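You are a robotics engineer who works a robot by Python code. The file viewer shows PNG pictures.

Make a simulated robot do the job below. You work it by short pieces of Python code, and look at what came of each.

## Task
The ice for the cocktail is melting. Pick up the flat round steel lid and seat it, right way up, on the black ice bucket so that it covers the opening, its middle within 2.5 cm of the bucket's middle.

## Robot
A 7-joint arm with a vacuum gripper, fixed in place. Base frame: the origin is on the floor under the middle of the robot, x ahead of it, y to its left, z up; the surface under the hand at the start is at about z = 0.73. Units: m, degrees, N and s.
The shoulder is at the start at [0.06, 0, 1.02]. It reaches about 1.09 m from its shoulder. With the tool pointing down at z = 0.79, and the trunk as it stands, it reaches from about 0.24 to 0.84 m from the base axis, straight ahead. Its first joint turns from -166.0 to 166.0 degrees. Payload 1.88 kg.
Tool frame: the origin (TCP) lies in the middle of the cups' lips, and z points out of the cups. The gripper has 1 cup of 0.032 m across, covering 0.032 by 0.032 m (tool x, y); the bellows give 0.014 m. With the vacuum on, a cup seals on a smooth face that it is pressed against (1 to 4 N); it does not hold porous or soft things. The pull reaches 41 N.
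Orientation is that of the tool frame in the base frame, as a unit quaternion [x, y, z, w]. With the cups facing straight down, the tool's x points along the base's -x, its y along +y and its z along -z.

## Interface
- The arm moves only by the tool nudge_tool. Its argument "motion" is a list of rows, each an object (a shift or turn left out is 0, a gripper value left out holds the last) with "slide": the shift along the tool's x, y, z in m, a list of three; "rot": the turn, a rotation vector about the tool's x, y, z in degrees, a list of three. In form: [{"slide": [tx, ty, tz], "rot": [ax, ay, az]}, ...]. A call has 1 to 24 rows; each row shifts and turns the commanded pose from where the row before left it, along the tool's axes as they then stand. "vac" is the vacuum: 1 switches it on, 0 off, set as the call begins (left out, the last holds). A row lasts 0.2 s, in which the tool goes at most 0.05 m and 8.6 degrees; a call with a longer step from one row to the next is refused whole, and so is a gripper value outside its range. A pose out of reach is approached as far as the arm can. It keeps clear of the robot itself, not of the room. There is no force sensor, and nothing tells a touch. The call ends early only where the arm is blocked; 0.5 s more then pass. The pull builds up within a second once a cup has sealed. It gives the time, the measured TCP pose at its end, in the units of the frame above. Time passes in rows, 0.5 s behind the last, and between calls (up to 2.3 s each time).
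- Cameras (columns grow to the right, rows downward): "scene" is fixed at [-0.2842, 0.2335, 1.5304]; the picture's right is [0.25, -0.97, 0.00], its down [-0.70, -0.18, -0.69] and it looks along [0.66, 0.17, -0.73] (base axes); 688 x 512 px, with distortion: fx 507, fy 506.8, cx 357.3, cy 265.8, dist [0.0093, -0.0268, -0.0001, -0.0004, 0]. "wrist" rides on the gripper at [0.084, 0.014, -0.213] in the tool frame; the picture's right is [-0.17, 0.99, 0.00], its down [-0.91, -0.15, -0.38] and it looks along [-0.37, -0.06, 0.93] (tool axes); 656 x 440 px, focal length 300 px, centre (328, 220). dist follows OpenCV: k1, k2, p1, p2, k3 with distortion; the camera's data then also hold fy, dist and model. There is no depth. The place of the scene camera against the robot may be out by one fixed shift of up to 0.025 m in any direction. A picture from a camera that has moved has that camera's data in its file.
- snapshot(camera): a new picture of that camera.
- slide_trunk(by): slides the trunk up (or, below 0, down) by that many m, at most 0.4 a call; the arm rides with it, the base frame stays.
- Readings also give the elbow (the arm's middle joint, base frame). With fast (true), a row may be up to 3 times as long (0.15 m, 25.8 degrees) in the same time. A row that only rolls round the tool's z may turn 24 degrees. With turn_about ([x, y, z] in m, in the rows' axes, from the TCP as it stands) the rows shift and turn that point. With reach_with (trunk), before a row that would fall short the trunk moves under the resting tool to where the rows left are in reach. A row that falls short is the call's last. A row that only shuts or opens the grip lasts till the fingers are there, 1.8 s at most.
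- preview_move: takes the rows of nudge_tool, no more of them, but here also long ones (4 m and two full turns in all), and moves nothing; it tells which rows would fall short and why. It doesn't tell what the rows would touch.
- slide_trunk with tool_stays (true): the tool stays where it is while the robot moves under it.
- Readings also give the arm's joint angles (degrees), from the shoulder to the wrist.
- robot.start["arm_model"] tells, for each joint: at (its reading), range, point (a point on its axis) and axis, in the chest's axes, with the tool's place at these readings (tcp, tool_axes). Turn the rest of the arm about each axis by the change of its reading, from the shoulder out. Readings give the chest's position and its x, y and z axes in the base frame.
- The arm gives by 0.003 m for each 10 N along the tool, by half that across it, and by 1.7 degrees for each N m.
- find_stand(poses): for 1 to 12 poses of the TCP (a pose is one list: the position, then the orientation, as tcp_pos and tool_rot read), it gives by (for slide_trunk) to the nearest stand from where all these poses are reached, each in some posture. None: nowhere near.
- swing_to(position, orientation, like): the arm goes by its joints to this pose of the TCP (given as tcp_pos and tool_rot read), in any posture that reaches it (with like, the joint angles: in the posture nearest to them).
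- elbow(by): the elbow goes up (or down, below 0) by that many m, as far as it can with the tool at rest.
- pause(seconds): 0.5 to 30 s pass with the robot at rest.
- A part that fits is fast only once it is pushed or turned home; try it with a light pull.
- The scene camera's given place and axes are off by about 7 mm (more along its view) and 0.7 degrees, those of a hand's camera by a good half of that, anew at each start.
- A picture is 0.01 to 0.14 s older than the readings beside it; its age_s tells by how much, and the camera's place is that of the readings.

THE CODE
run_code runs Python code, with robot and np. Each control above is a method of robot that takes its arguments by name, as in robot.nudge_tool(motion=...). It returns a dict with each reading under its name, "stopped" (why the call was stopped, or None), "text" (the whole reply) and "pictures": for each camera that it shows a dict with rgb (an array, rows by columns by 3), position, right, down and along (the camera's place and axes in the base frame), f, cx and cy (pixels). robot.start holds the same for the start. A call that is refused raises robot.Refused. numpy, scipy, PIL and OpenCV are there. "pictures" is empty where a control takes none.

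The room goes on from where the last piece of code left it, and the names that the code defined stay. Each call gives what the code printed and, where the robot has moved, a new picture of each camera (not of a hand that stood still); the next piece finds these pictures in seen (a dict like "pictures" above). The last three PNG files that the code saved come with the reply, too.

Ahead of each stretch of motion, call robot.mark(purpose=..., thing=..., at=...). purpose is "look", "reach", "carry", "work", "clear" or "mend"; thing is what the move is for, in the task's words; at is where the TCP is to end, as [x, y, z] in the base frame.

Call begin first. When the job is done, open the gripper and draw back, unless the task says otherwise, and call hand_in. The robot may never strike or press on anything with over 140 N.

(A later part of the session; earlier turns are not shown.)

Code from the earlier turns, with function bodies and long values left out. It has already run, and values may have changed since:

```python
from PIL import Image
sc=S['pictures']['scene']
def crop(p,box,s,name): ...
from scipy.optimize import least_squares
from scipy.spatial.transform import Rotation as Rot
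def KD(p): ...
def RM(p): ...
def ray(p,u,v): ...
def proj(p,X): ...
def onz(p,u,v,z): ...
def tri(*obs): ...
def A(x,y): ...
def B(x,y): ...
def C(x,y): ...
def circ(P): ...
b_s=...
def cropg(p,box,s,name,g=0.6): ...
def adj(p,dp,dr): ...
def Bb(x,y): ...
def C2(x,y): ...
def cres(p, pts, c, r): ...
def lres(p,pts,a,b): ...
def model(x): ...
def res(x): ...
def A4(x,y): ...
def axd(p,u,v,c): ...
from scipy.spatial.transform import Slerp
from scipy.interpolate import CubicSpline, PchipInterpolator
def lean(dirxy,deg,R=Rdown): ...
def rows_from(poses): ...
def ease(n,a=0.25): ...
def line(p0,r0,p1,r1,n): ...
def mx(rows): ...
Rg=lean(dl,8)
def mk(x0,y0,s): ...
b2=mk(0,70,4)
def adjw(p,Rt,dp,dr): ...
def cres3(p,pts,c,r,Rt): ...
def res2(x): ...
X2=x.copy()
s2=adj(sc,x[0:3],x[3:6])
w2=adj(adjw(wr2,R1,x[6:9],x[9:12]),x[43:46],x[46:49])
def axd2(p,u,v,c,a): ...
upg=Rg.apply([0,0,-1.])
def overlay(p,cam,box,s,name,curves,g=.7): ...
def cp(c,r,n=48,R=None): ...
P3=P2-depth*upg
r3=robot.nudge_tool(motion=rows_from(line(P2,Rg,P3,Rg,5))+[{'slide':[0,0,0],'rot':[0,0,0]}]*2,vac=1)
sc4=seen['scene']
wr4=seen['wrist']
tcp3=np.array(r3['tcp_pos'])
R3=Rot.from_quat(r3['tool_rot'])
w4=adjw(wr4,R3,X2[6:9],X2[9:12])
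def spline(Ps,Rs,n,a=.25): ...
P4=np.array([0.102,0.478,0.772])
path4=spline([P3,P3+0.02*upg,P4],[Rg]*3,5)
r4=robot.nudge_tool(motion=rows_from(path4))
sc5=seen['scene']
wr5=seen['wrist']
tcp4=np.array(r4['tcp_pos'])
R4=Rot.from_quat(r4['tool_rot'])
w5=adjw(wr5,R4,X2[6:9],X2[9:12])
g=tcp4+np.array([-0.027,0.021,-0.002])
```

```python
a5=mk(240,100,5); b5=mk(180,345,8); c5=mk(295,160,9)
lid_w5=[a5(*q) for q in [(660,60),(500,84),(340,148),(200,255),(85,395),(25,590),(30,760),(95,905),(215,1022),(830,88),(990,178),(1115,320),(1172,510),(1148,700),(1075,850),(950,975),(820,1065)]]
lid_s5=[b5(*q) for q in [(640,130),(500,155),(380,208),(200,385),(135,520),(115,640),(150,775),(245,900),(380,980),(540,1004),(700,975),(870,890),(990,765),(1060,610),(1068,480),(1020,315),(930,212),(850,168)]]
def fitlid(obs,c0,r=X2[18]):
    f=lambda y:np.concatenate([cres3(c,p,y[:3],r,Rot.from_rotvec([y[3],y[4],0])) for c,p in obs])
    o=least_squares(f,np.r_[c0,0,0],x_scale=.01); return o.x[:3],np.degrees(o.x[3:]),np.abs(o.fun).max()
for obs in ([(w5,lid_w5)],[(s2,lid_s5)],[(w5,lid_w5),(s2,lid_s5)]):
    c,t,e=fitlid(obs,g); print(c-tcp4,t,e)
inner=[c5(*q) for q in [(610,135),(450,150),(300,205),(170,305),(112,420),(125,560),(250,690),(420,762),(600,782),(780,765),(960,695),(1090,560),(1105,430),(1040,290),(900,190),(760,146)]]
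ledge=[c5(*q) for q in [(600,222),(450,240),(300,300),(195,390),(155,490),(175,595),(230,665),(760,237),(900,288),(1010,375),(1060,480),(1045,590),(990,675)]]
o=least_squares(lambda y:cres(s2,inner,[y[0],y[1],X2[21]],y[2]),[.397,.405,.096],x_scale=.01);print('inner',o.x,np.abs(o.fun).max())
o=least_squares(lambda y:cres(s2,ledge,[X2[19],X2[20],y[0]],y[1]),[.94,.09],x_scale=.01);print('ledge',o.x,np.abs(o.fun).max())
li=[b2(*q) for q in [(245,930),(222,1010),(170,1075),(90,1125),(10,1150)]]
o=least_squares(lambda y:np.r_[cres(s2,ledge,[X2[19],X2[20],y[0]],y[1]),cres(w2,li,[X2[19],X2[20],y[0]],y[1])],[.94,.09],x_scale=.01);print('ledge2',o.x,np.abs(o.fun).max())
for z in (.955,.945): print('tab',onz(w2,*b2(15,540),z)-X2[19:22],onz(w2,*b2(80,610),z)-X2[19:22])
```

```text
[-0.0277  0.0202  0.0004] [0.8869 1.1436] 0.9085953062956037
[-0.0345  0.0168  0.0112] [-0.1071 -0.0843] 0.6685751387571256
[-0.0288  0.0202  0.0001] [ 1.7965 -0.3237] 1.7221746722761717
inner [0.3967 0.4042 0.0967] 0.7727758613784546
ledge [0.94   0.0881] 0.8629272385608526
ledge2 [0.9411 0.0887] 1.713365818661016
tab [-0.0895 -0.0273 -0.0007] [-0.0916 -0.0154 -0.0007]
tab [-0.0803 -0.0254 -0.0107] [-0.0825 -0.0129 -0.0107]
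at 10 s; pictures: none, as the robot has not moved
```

```python
off=np.array([-0.028,0.020,0.0])
bias=np.array([0.0017,0.0002,0.001])   # measured minus commanded so far
Bc=np.array([0.397,0.4045])
W=[P4+off,[0.125,0.405,0.80],[0.155,0.365,0.89],[0.175,0.365,0.985],[0.26,0.382,1.018],[0.365,0.40,1.005],[Bc[0]-bias[0],Bc[1],0.978]]
Wt=np.array([np.array(w)-off for w in W])
d=np.r_[0,np.cumsum(np.linalg.norm(np.diff(Wt,axis=0),axis=1))]; d/=d[-1]
cs=CubicSpline(d,Wt,bc_type='natural')
path5=[(cs(s),Rg) for s in ease(20,.2)]
rows5=rows_from(path5); print(mx(rows5))
def clear(L):
    def dd(h,v): return np.hypot(max(h,0),max(v,0))
    hp=[(0.047,.464),(0.063,.47),(0.063,.49),(0.05,.54)]
    h=dd(min(np.hypot(L[0]-a,L[1]-b) for a,b in hp)-.093,max(0.975-(L[2]+.035),L[2]-.012-.985))
    b=dd(np.hypot(*(L[:2]-Bc))-.093-.106,L[2]-.012-.956)
    br=dd(.54-L[1]-.093,max(.95-L[2]-.035,L[2]-.012-.98))
    return h,b,br
for p,_ in path5: print(p+off,np.round(clear(p+off),3))
pv=robot.preview_move(motion=rows5); print(pv['text'])
assert min(min(clear(p+off)) for p,_ in path5[:-3])>0.018 and 'every row' in pv['text']
r5=robot.nudge_tool(motion=rows5); print(r5['text']); P5=path5[-1][0]; print(P5)
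```

```text
(np.float64(0.035657981482367894), np.float64(0.0))
[0.074 0.498 0.772] [0.168 0.137 0.143]
[0.0771 0.492  0.7727] [0.167 0.133 0.142]
[0.0859 0.4752 0.7747] [0.165 0.12  0.14 ]
[0.0987 0.4508 0.7789] [0.161 0.103 0.136]
[0.1133 0.4245 0.7876] [0.152 0.085 0.129]
[0.127  0.4019 0.8028] [0.137 0.071 0.121]
[0.1389 0.3848 0.8258] [0.116 0.06  0.109]
[0.1485 0.3727 0.855 ] [0.093 0.052 0.095]
[0.1548 0.3653 0.8882] [0.069 0.046 0.086]
[0.158  0.3619 0.9232] [0.054 0.044 0.085]
[0.1625 0.3619 0.9562] [0.054 0.039 0.085]
[0.1738 0.3647 0.9834] [0.06  0.032 0.082]
[0.1962 0.3696 1.0017] [0.074 0.034 0.078]
[0.227  0.3758 1.0124] [0.097 0.044 0.074]
[0.2616 0.3823 1.0182] [0.126 0.05  0.07 ]
[0.2958 0.3885 1.0209] [0.156 0.053 0.065]
[0.3281 0.394  1.0189] [0.184 0.051 0.059]
[0.3567 0.3987 1.0098] [0.21  0.042 0.051]
[0.3779 0.4019 0.995 ] [0.229 0.027 0.045]
[0.3908 0.4039 0.9826] [0.241 0.015 0.043]
[0.3953 0.4045 0.978 ] [0.246 0.01  0.043]
every row is in reach
t: 14.1
tcp_pos: [0.4249, 0.3836, 0.9792]
tool_rot: [0.706, -0.705, -0.067, 0.02]
joint angles: [-42.0, 14.0, 11.4, 84.3, -17.5, 86.9, -75.8]
elbow: [0.1829, 0.1138, 1.3719]
joints allow a turn about the tool's z of: [240.0, -90.0]
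trunk travel left (down, up): [-0.463, 0.127]
chest position: [-0.0011, 0.0008, 1.0195]
chest axes: [[1.0, 0.0, 0.0005], [0.0, 1.0, -0.0003], [-0.0005, 0.0003, 1.0]]
[0.4233 0.3845 0.978 ]
at 14 s; pictures: scene, wrist
```

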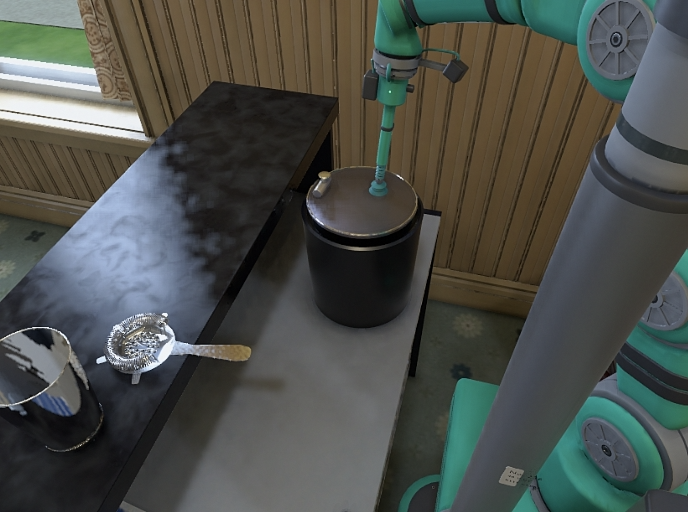

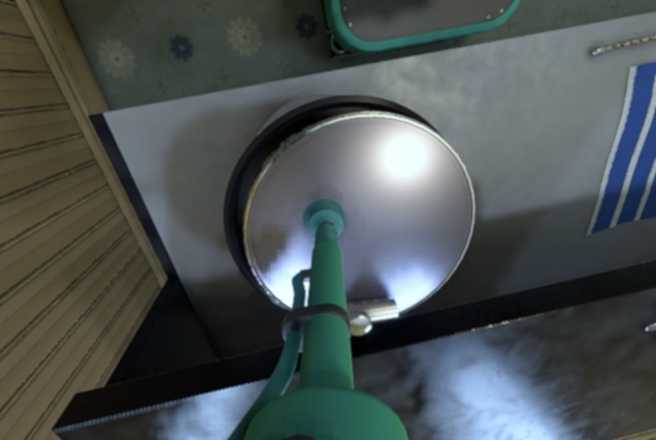

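```python
sc6=seen['scene']; wr6=seen['wrist']; tcp5=np.array(r5['tcp_pos']); R5=Rot.from_quat(r5['tool_rot'])
w6=adjw(wr6,R5,X2[6:9],X2[9:12])
overlay(wr6,w6,(210,80,490,340),5,'a.png',[(cp(tcp5+off,X2[18]),(255,0,0)),(cp(X2[19:22],X2[22]),(0,255,0))],g=.5)
overlay(sc6,s2,(295,155,435,265),9,'b.png',[(cp(tcp5+off,X2[18]),(255,0,0)),(cp(X2[19:22],X2[22]),(0,255,0)),(cp(tcp5,.016,12),(255,255,0))],g=.6)
```

```text
at 14 s; pictures: a.png, b.png
```

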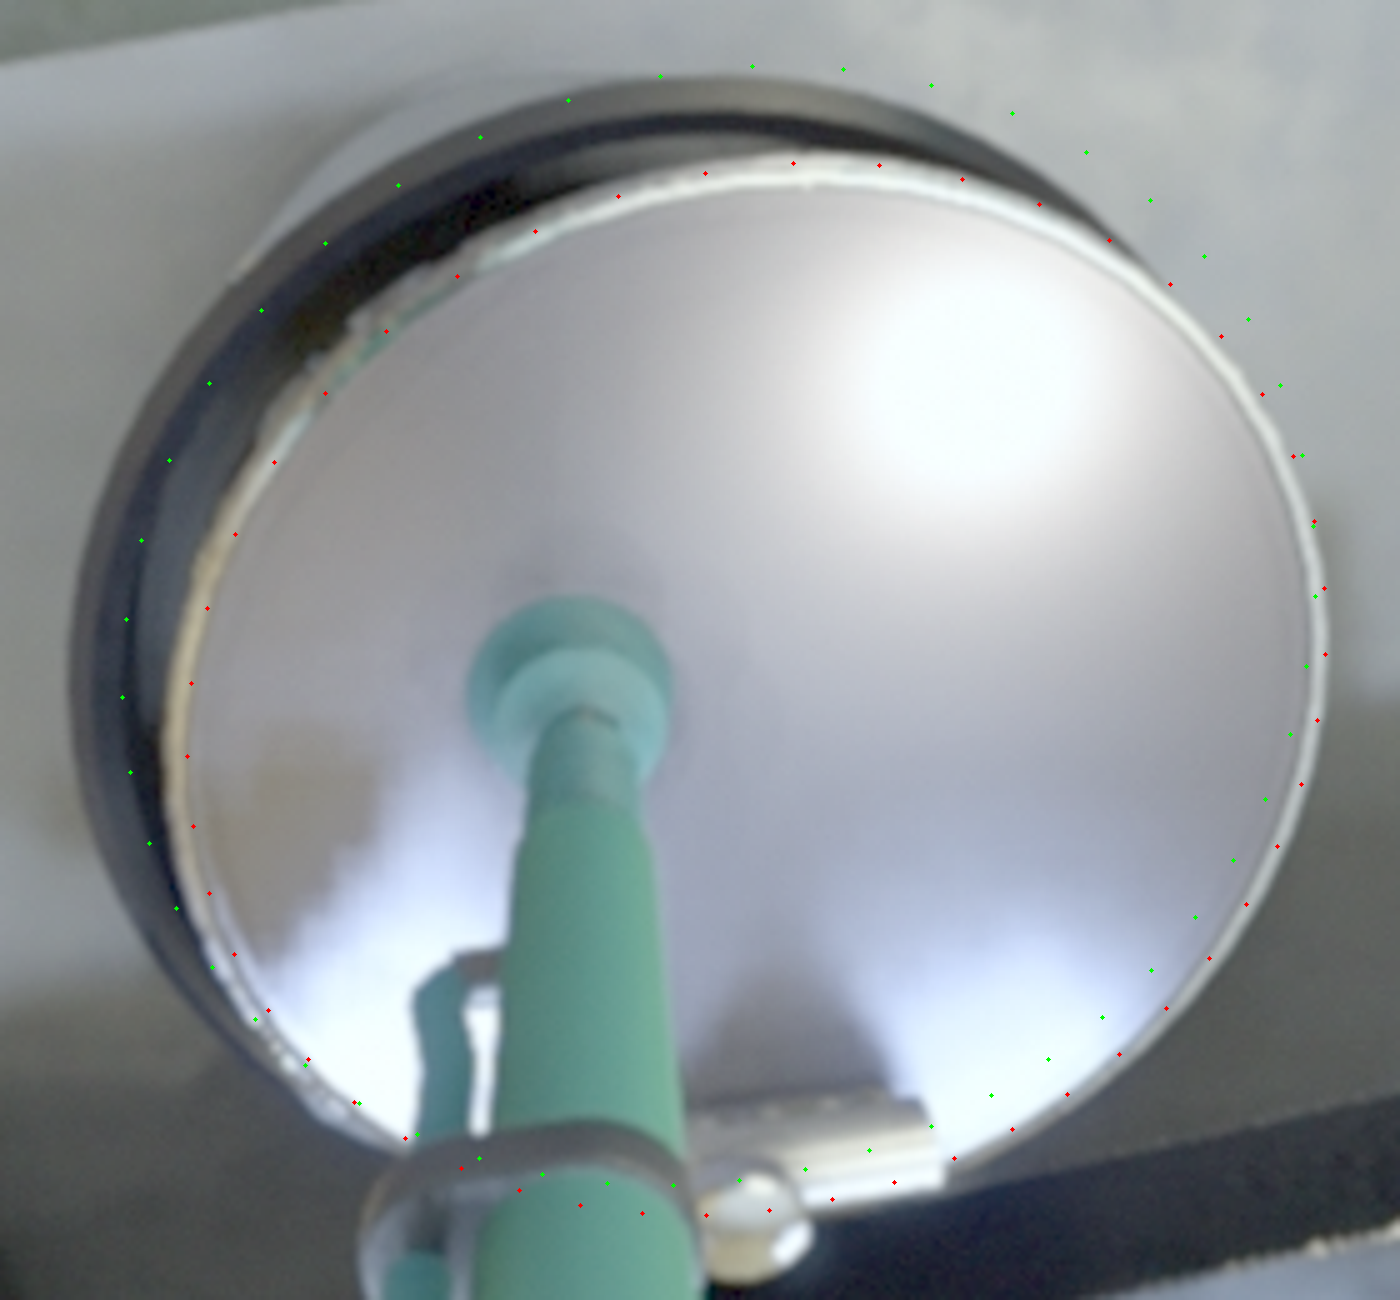

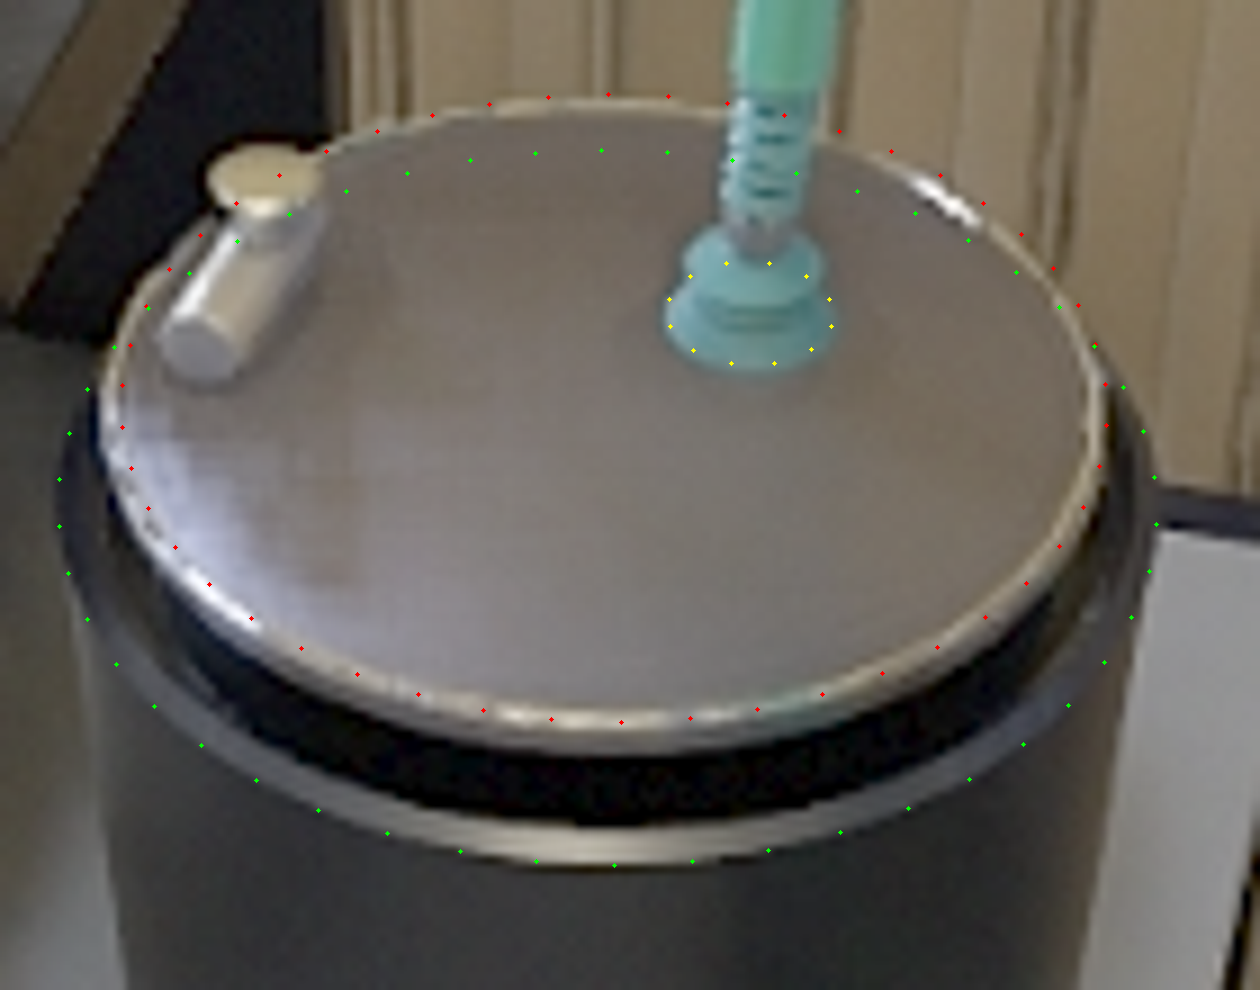

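```python
overlay(wr6,w6,(210,80,490,340),5,'a.png',[],g=.5)
a6=mk(210,80,5); b6=mk(295,155,9)
rim_w6=[a6(*q) for q in [(1100,222),(1000,152),(880,97),(730,75),(600,85),(470,127),(340,197),(235,282),(150,392),(95,510),(68,660),(80,810),(125,930),(195,1025),(280,1098)]]
rin_w6=[a6(*q) for q in [(950,160),(850,128),(720,113),(600,125),(480,160),(350,228),(250,310),(175,405),(120,520),(95,660),(105,800)]]
lidhi_w6=[a6(*q) for q in [(810,177),(650,190),(500,253),(290,440),(205,580),(178,720),(185,860),(240,1000),(980,200),(1130,275),(1250,400),(1313,550),(1318,700),(1275,860),(1190,990)]]
lidhi_s6=[b6(*q) for q in [(600,104),(450,118),(350,147),(125,340),(108,410),(135,505),(220,605),(350,675),(520,716),(640,721),(780,705),(930,655),(1040,565),(1093,460),(1095,380),(1040,268),(945,200),(850,152)]]
def fit_rel(verbose=True,wsig=.003):
    def f(y):
        L=y[0:3];Rl=Rot.from_rotvec([y[3],y[4],0]);rl=y[5];Bk=y[6:9];ro=y[9];ri=y[10]
        w=adj(w6,y[11:14],np.zeros(3))
        return np.concatenate([cres3(w,lidhi_w6,L,rl,Rl)/.7,cres3(s2,lidhi_s6,L,rl,Rl)/.5,
          cres(w,rim_w6,Bk-[0,0,.001],ro)/.7,cres(w,rin_w6,Bk,ri)/.7,cres(s2,b_s,Bk-[0,0,.001],ro)/.6,cres(s2,inner,Bk,ri)/.6,
          y[11:14]/wsig,[(rl-.0925)/.001],y[3:5]/np.radians(1.5)])
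    o=least_squares(f,np.r_[tcp5+off,0,0,.0925,X2[19:22],.106,.097,0,0,0],x_scale=.01)
    y=o.x; Cv=np.linalg.inv(o.jac.T@o.jac); J=np.zeros((3,14));J[:,6:9]=np.eye(3);J[:,0:3]=-np.eye(3)
    print('cost',o.cost,len(o.fun),'lid',y[:3],np.degrees(y[3:5]),y[5],'bucket',y[6:11],'wshift',y[11:])
    print('bucket-lid',y[6:9]-y[:3],np.sqrt(np.diag(J@Cv@J.T))); return y
y=fit_rel(); y=fit_rel(wsig=.006)
```

```text
cost 74.70283482789745 97 lid [0.3966 0.4055 0.9772] [0.2868 0.2422] 0.09239981300770207 bucket [0.4044 0.4061 0.9501 0.1056 0.1001] wshift [-0.0029  0.0018 -0.006 ]
bucket-lid [ 0.0078  0.0006 -0.0271] [0.0003 0.0003 0.0005]
cost 72.6807115839069 97 lid [0.397  0.4056 0.9768] [0.2863 0.2008] 0.09239246096792829 bucket [0.4048 0.4062 0.9498 0.1056 0.1002] wshift [-0.0025  0.0019 -0.0064]
bucket-lid [ 0.0078  0.0006 -0.0271] [0.0003 0.0003 0.0005]
at 14 s; pictures: a.png
```

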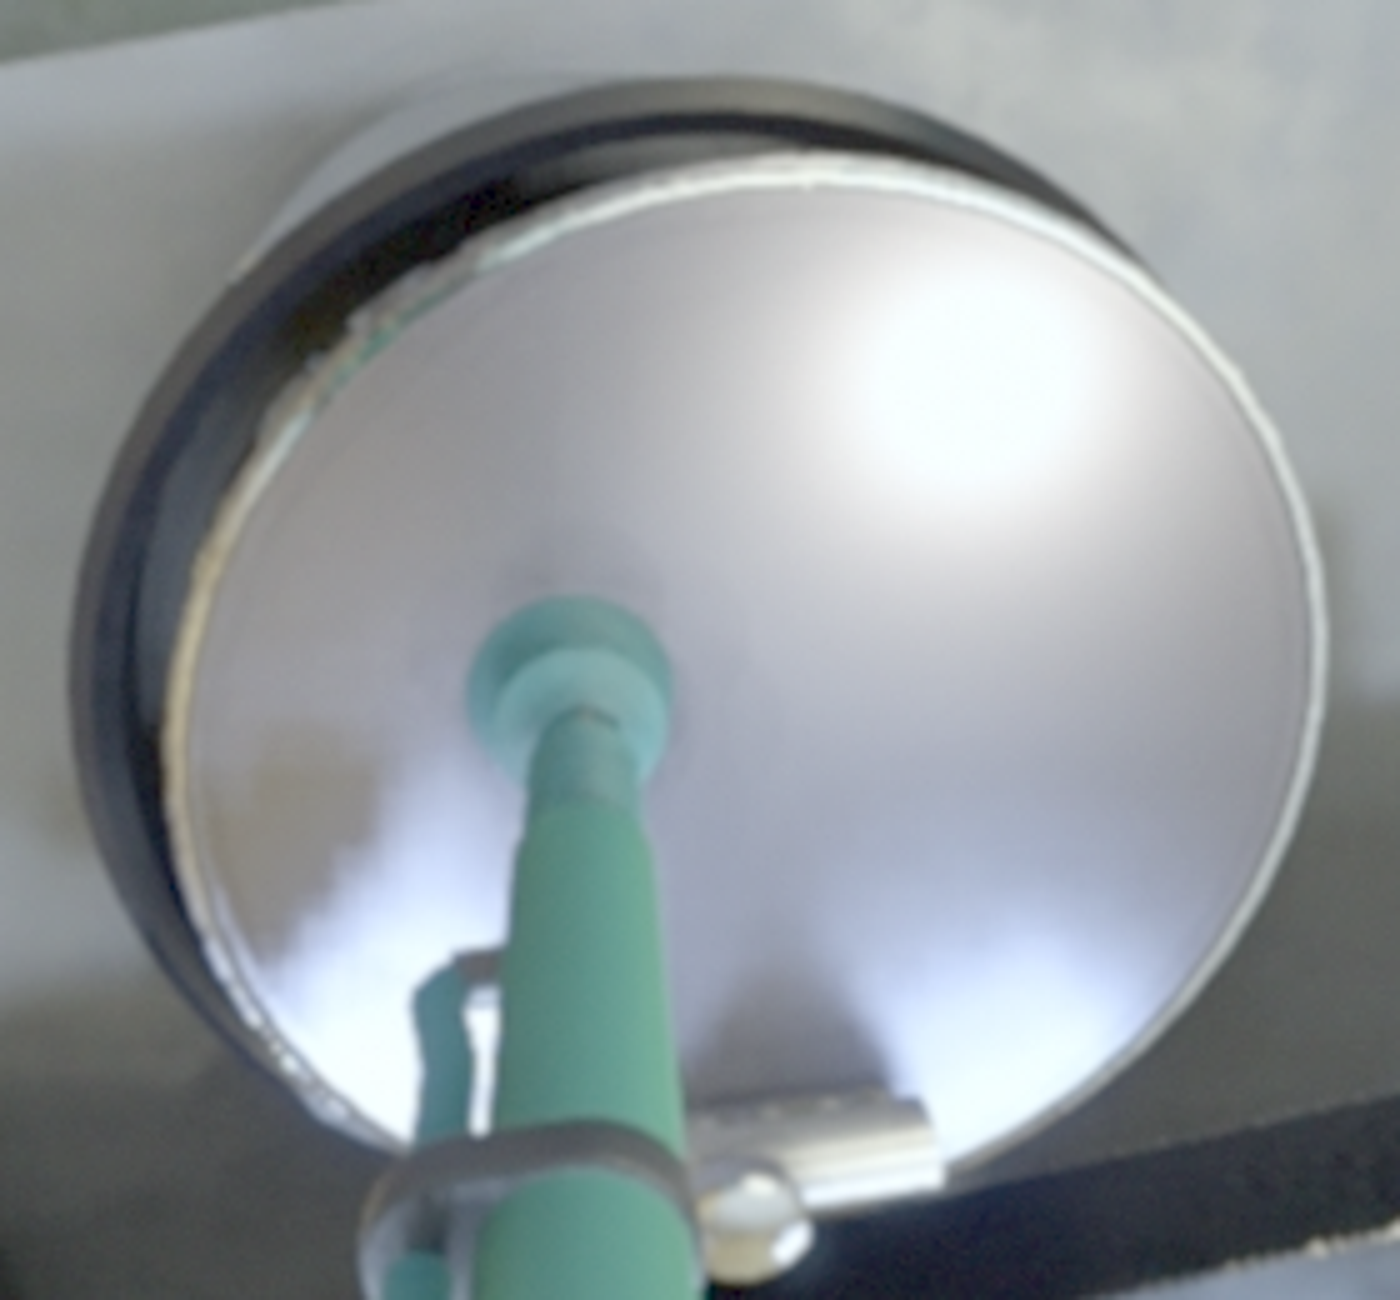

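```python
def fit_rel2(w6,lw,ls,rw,riw,L0):
    def f(y):
        L=y[0:3];Rl=Rot.from_rotvec([y[3],y[4],0]);rl=y[5];Bk=y[6:9];ro=y[9];ri=y[10]
        w=adj(w6,y[11:14],np.zeros(3))
        return np.concatenate([cres3(w,lw,L,rl,Rl)/.7,cres3(s2,ls,L,rl,Rl)/.5,
          cres(w,rw,Bk,ro)/.7,cres(w,riw,Bk+[0,0,y[14]],y[15])/.7,cres(s2,b_s,Bk,ro)/.6,cres(s2,inner,Bk+[0,0,y[16]],ri)/.6,
          y[11:14]/.004,[(rl-.0925)/.001,y[14]/.003,y[16]/.003],y[3:5]/np.radians(1.5)])
    o=least_squares(f,np.r_[L0,0,0,.0925,.404,.406,.95,.106,.097,0,0,0,0,.1,0],x_scale=.01); y=o.x
    print('cost',o.cost,'lid',y[:3],np.degrees(y[3:5]),y[5],'bucket',y[6:11],'rest',y[11:]); print('bucket-lid',y[6:9]-y[:3]); return y
y=fit_rel2(w6,lidhi_w6,lidhi_s6,rim_w6,rin_w6,tcp5+off)
dv=y[6:9]-y[:3]
assert abs(dv[0]-.0075)<.003 and abs(dv[1])<.003
P6=P5+[dv[0],dv[1],-0.017]
r6=robot.nudge_tool(motion=rows_from(spline([P5,P5+[dv[0]*.8,dv[1]*.8,-.008],P6],[Rg]*3,4))); print(r6['text'],P6)
sc7=seen_s=r6['pictures'].get('scene') if r6['pictures'] else None
```

```text
cost 20.842930450423538 lid [0.3963 0.4051 0.9777] [0.2738 0.7681] 0.09315582874787175 bucket [0.4037 0.4063 0.9505 0.1068 0.0977] rest [-0.0029  0.0002 -0.003   0.0005  0.1021 -0.0009]
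bucket-lid [ 0.0074  0.0012 -0.0272]
t: 15.2
tcp_pos: [0.4315, 0.3853, 0.9607]
tool_rot: [0.706, -0.705, -0.066, 0.019]
joint angles: [-41.7, 15.1, 12.4, 84.3, -16.5, 84.4, -75.5]
elbow: [0.1924, 0.1178, 1.3679]
joints allow a turn about the tool's z of: [240.0, -90.0]
trunk travel left (down, up): [-0.463, 0.127]
chest position: [-0.0011, 0.0007, 1.0195]
chest axes: [[1.0, 0.0, 0.0005], [0.0, 1.0, -0.0002], [-0.0005, 0.0002, 1.0]] [0.4307 0.3857 0.961 ]
at 15 s; pictures: scene, wrist
```

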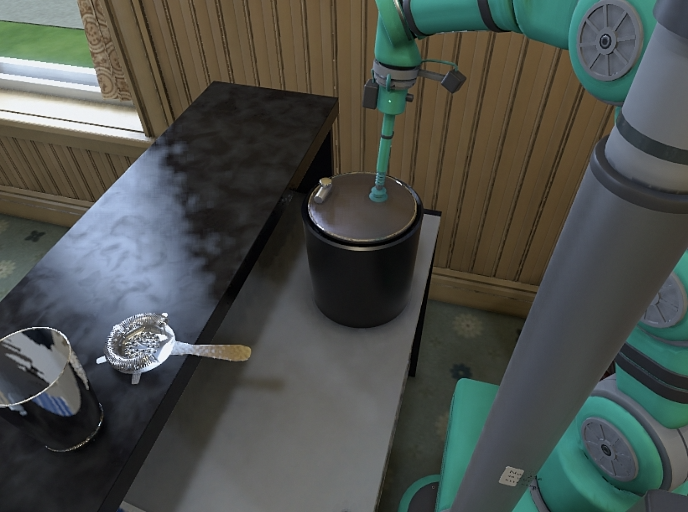

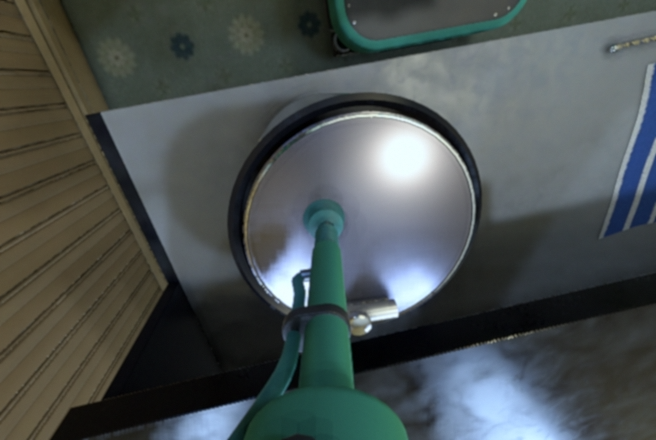

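```python
sc7=seen['scene']; wr7=seen['wrist']; tcp6=np.array(r6['tcp_pos']); R6=Rot.from_quat(r6['tool_rot'])
w7=adj(adjw(wr7,R6,X2[6:9],X2[9:12]),y[11:14],np.zeros(3))
L7=y[:3]+(tcp6-tcp5)
overlay(wr7,w7,(210,80,490,340),5,'a.png',[(cp(L7,y[5]),(255,0,0)),(cp(y[6:9],y[9]),(0,255,0))],g=.5)
overlay(sc7,s2,(295,155,435,265),9,'b.png',[(cp(L7,y[5]),(255,0,0)),(cp(y[6:9],y[9]),(0,255,0))],g=.6)
print(L7,y[6:9])
```

```text
[0.4029 0.4068 0.9592] [0.4037 0.4063 0.9505]
at 15 s; pictures: a.png, b.png
```

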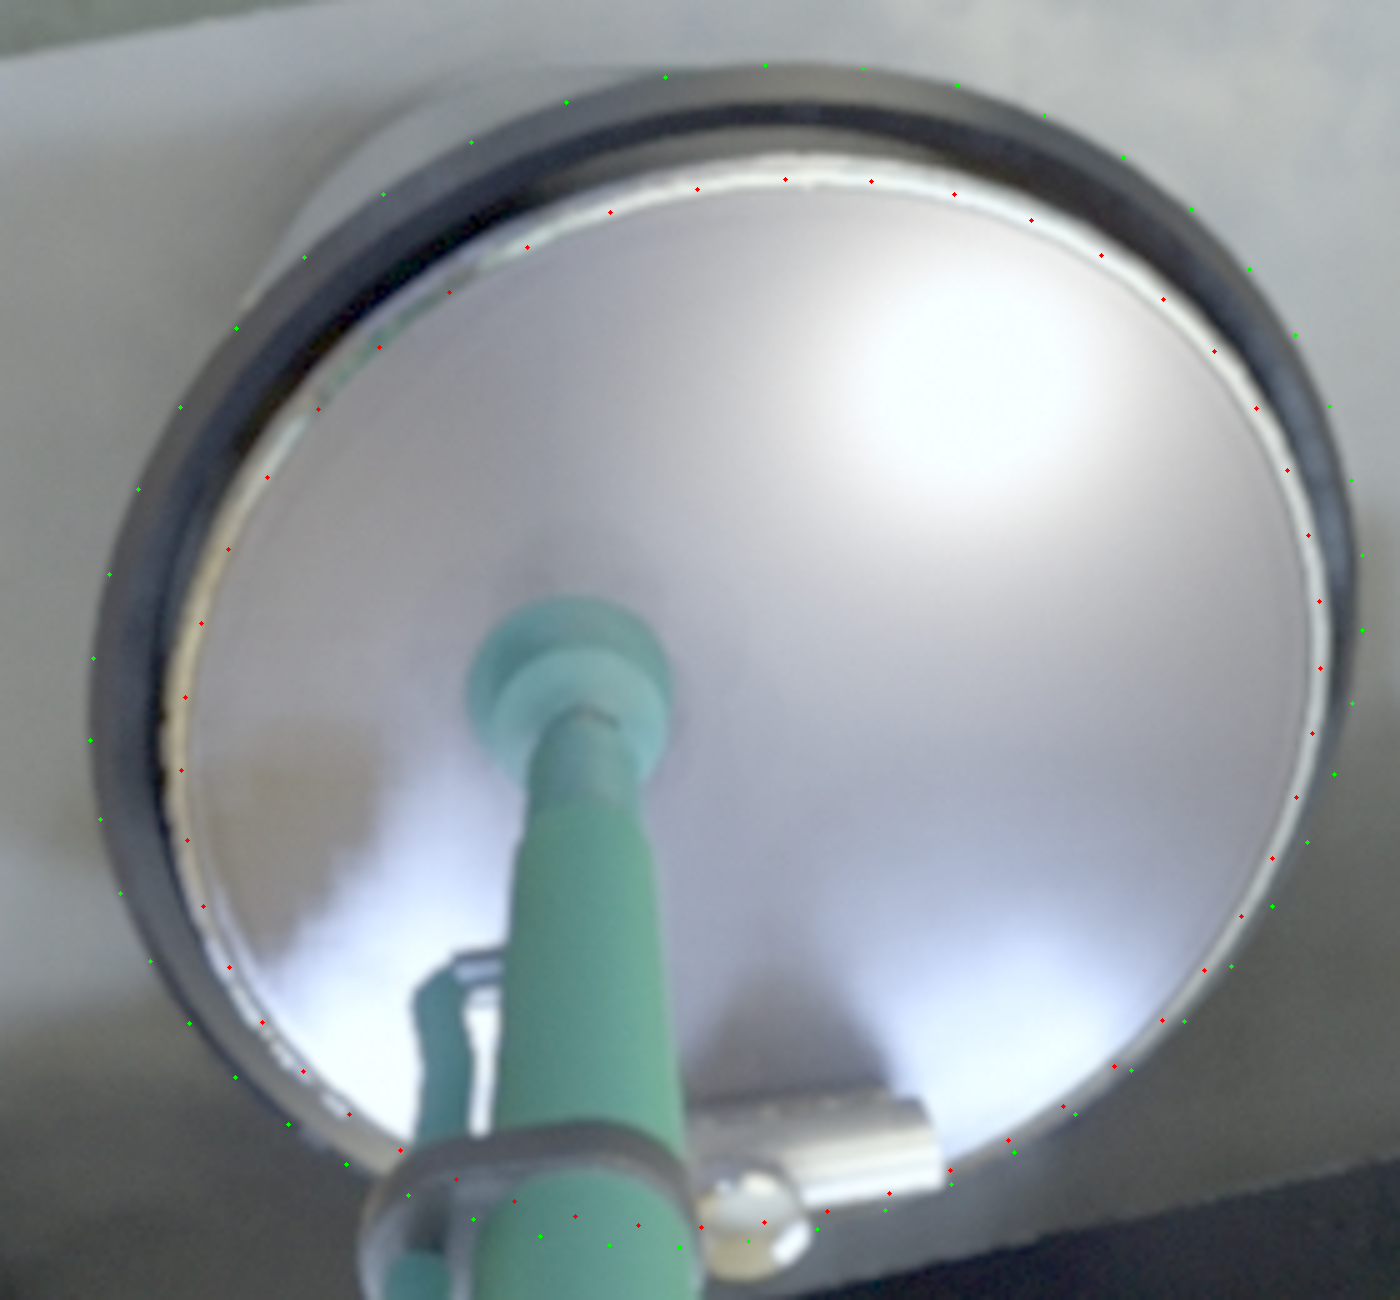

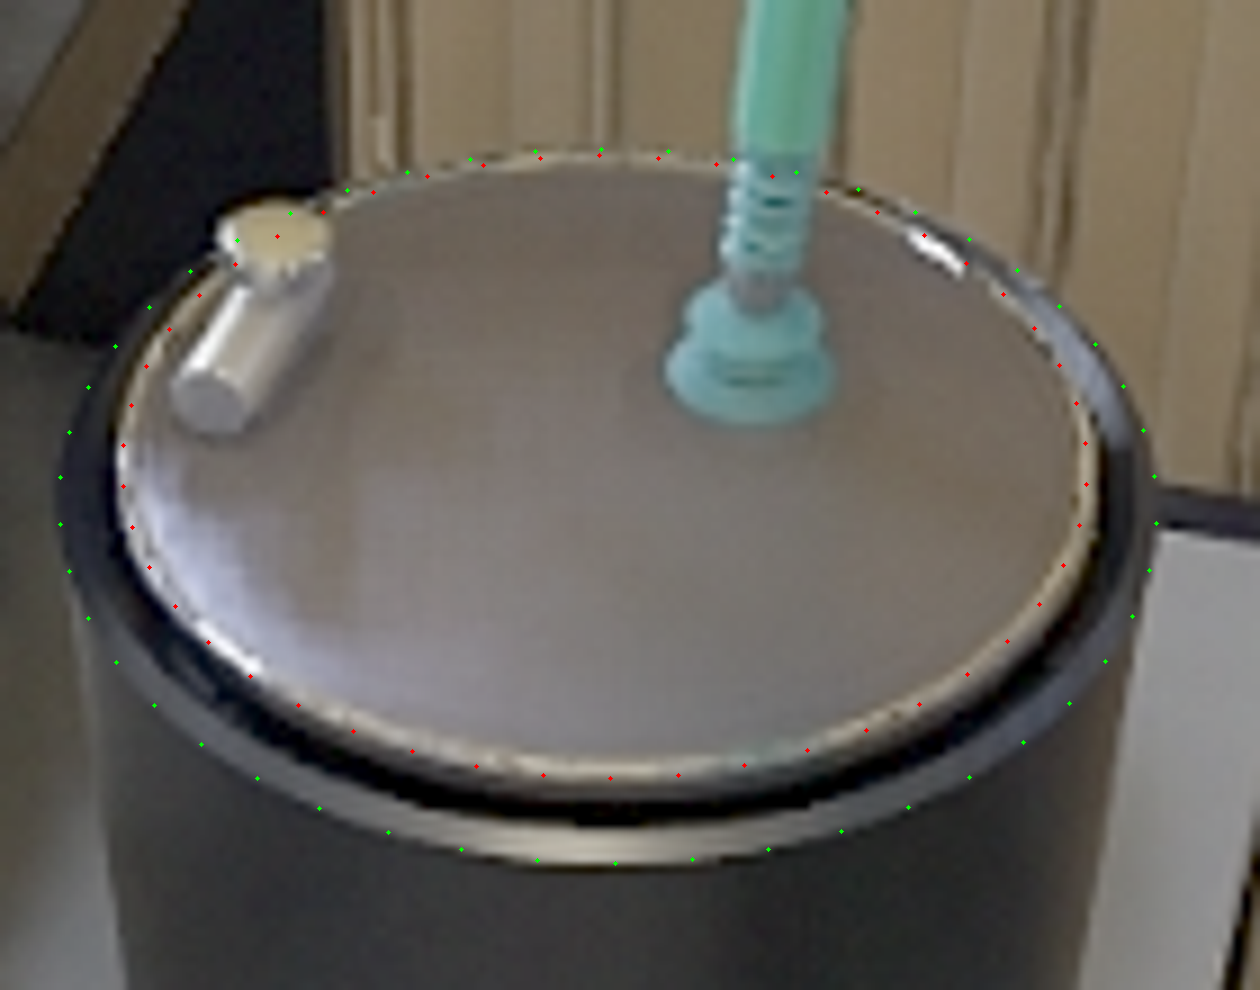

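```python
P7=P6+[0.0005,0,-0.016]
r7=robot.nudge_tool(motion=rows_from(line(P6,Rg,P7,Rg,5))); print(r7['text'],P7)
```

```text
t: 16.4
tcp_pos: [0.4318, 0.3849, 0.9466]
tool_rot: [0.706, -0.705, -0.064, 0.018]
joint angles: [-41.8, 15.1, 13.3, 85.0, -15.8, 82.0, -74.6]
elbow: [0.1939, 0.1191, 1.3665]
joints allow a turn about the tool's z of: [240.0, -90.0]
trunk travel left (down, up): [-0.463, 0.127]
chest position: [-0.0012, 0.0006, 1.0196]
chest axes: [[1.0, 0.0, 0.0006], [0.0, 1.0, -0.0001], [-0.0006, 0.0001, 1.0]] [0.4312 0.3857 0.945 ]
at 16 s; pictures: scene, wrist
```

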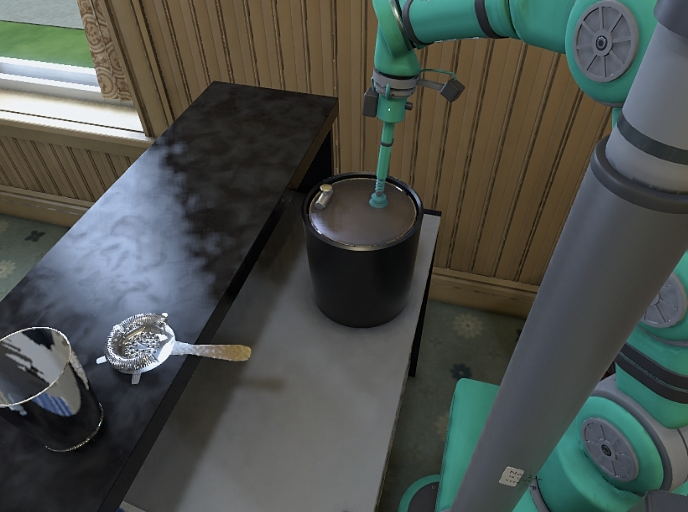

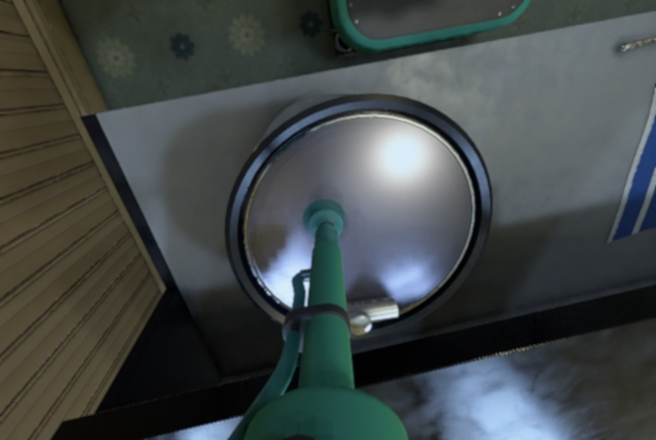

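```python
sc8=seen['scene']; wr8=seen['wrist']; tcp7=np.array(r7['tcp_pos']); R7=Rot.from_quat(r7['tool_rot'])
w8=adj(adjw(wr8,R7,X2[6:9],X2[9:12]),y[11:14],np.zeros(3))
L8=y[:3]+(tcp7-tcp5)
overlay(wr8,w8,(215,80,505,345),4,'a.png',[(cp(L8,y[5]),(255,0,0)),(cp(y[6:9],y[9]),(0,255,0))],g=.5)
overlay(sc8,s2,(295,155,435,265),9,'b.png',[(cp(L8,y[5]),(255,0,0)),(cp(y[6:9],y[9]),(0,255,0))],g=.6)
print(L8)
```

```text
[0.4032 0.4064 0.9451]
at 16 s; pictures: a.png, b.png
```

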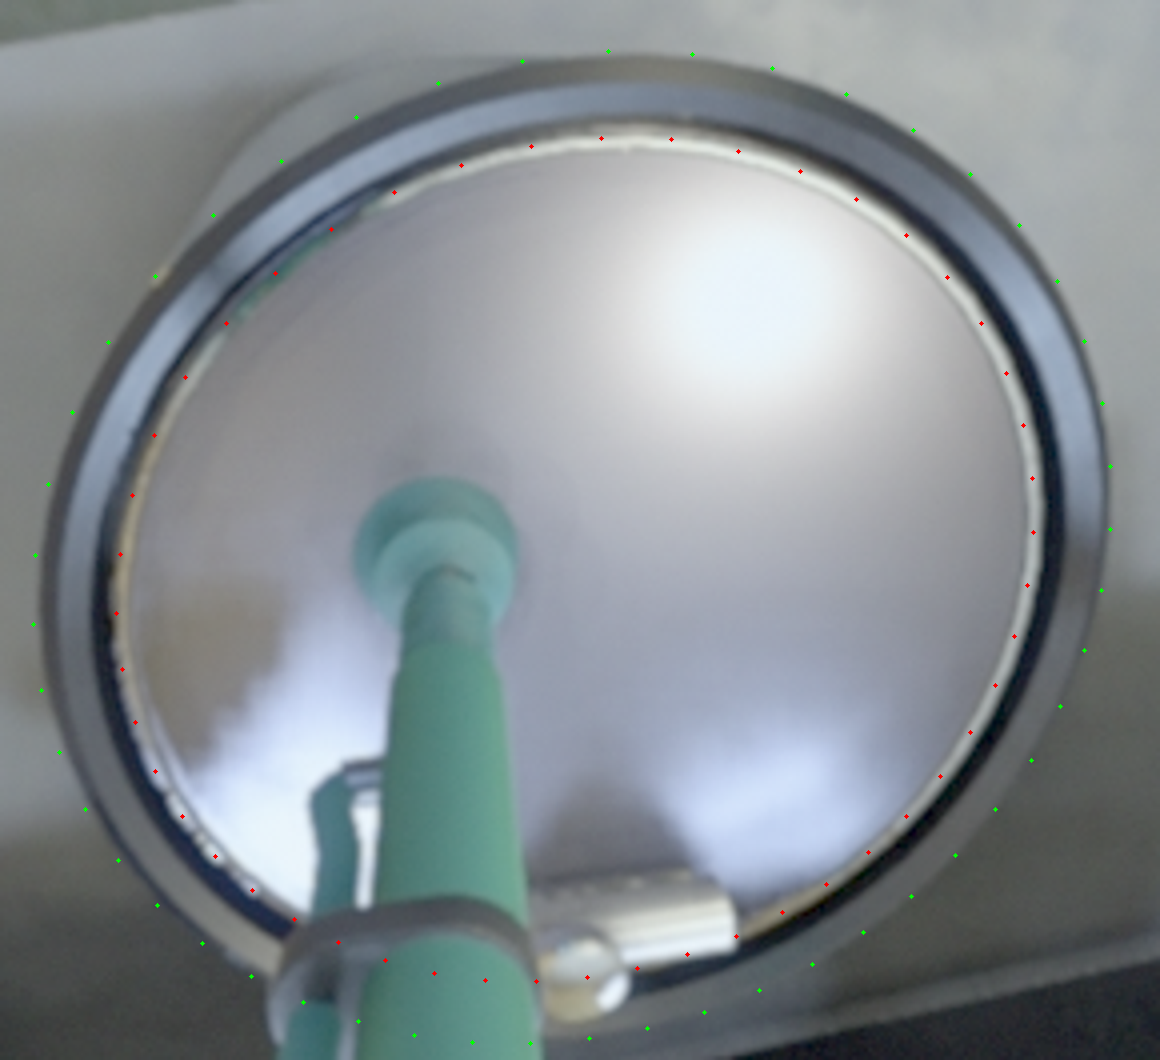

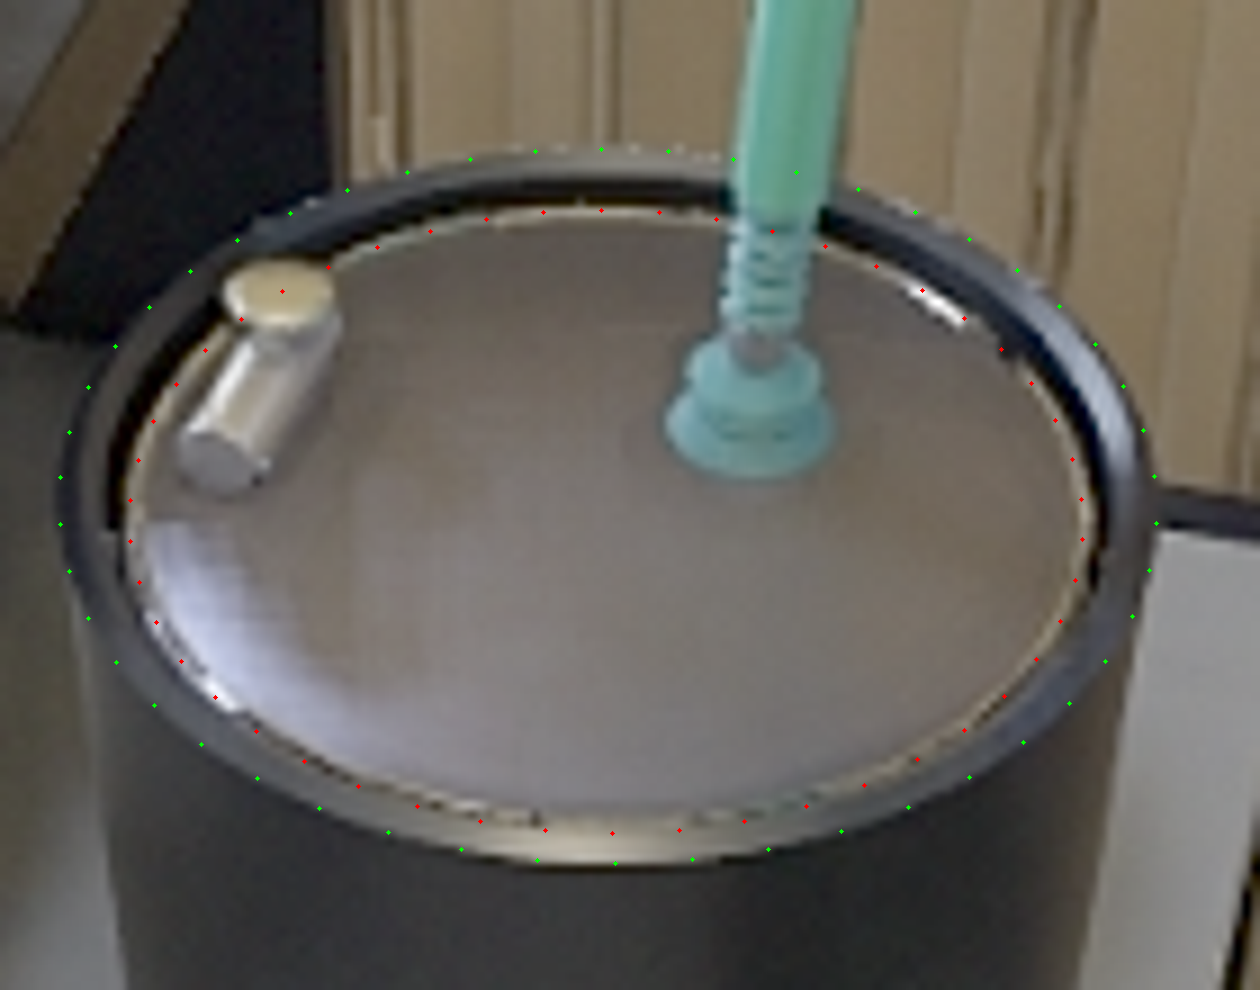

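```python
P8=P7+0.13*upg
robot.mark(purpose='clear',thing='steel lid',at=[float(v) for v in P8])
r8=robot.nudge_tool(motion=[{'slide':[0,0,0],'rot':[0,0,0]}]*4+rows_from(line(P7,Rg,P8,Rg,7)),vac=0); print(r8['text'])
```

```text
t: 19.7
tcp_pos: [0.4506, 0.3771, 1.0725]
tool_rot: [0.706, -0.704, -0.07, 0.021]
joint angles: [-39.6, 17.7, 4.4, 74.0, -25.5, 105.3, -84.3]
elbow: [0.1907, 0.109, 1.3763]
joints allow a turn about the tool's z of: [250.0, -80.0]
trunk travel left (down, up): [-0.463, 0.127]
chest position: [0.0009, 0.0022, 1.0197]
chest axes: [[1.0, 0.0, -0.0004], [0.0, 1.0, -0.001], [0.0004, 0.001, 1.0]]
at 20 s; pictures: scene, wrist
```

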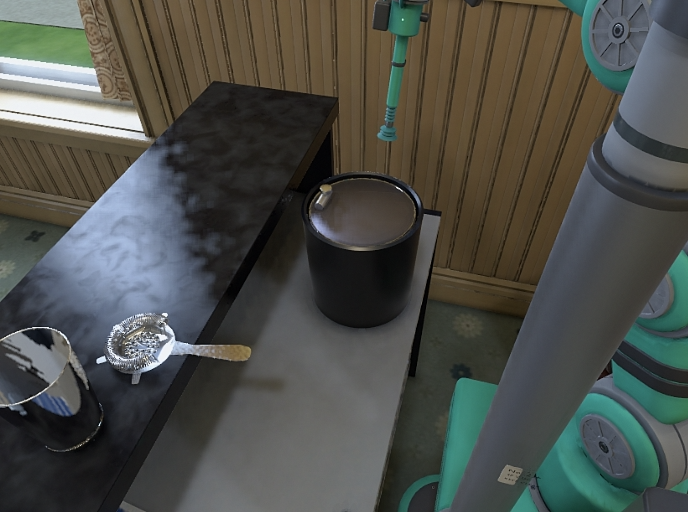

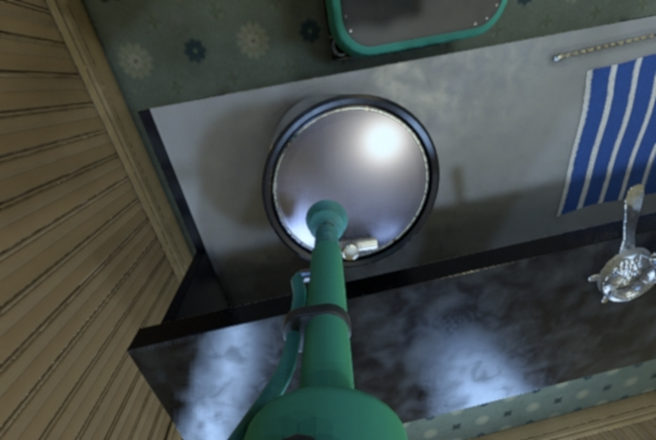

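```python
sc9=seen['scene']; wr9=seen['wrist']
overlay(sc9,s2,(295,155,435,265),8,'a.png',[(cp(L8,y[5]),(255,0,0)),(cp(y[6:9],y[9]),(0,255,0))],g=.6)
cropg(wr9,(250,80,450,280),5,'b.png',.6)
df=np.abs(sc9['rgb'].astype(int)-sc['rgb'].astype(int)).max(2)
Image.fromarray(np.clip(df*3,0,255).astype(np.uint8)).save('c.png')
```

```text
at 20 s; pictures: a.png, b.png, c.png
```

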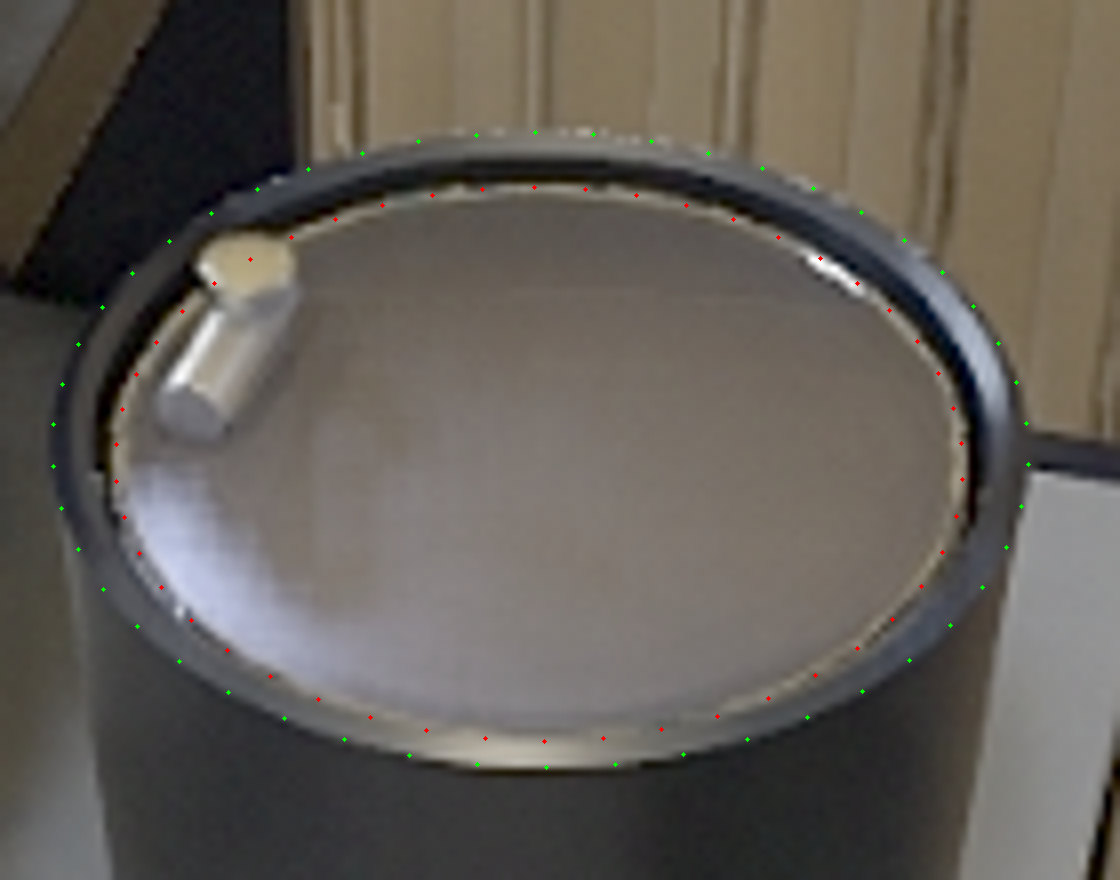

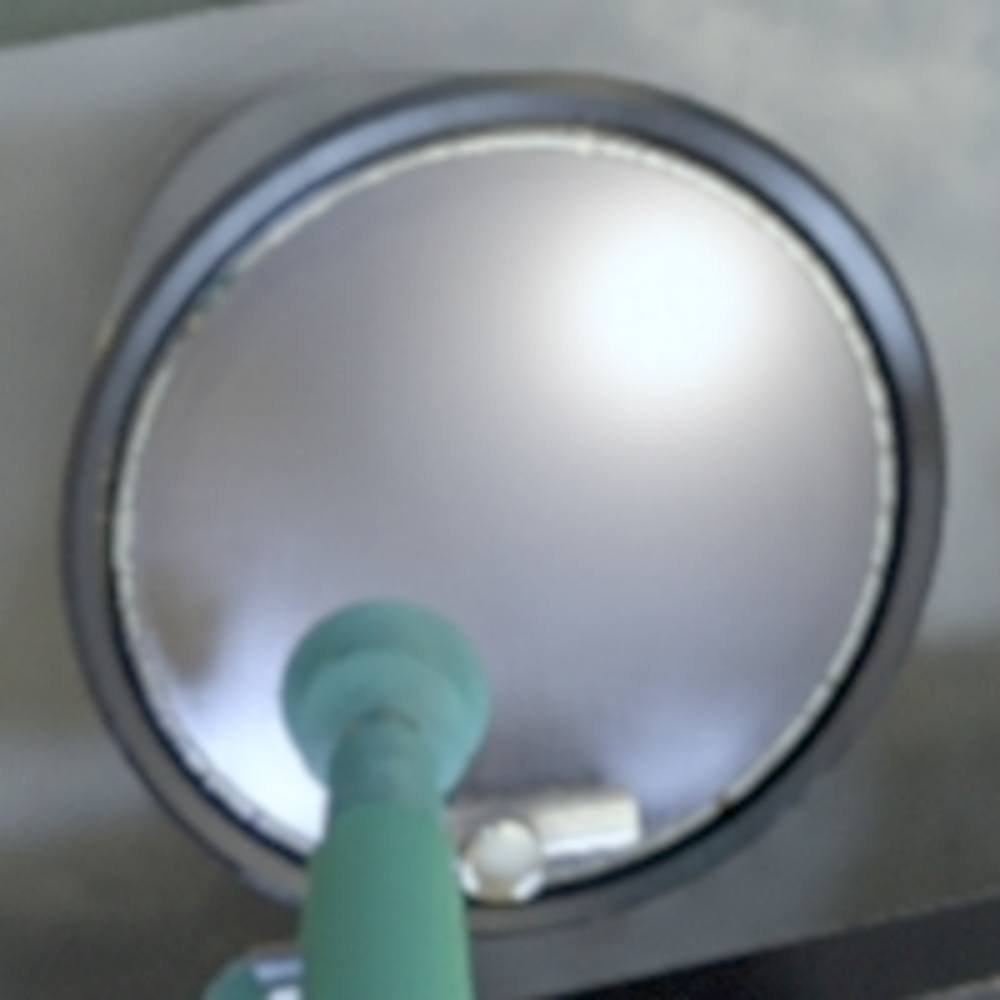

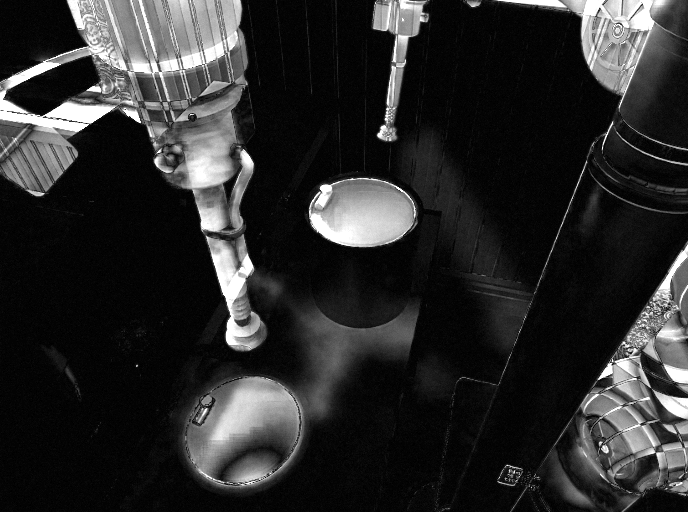

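Request:
hand_in()

```text
Handed in.
```

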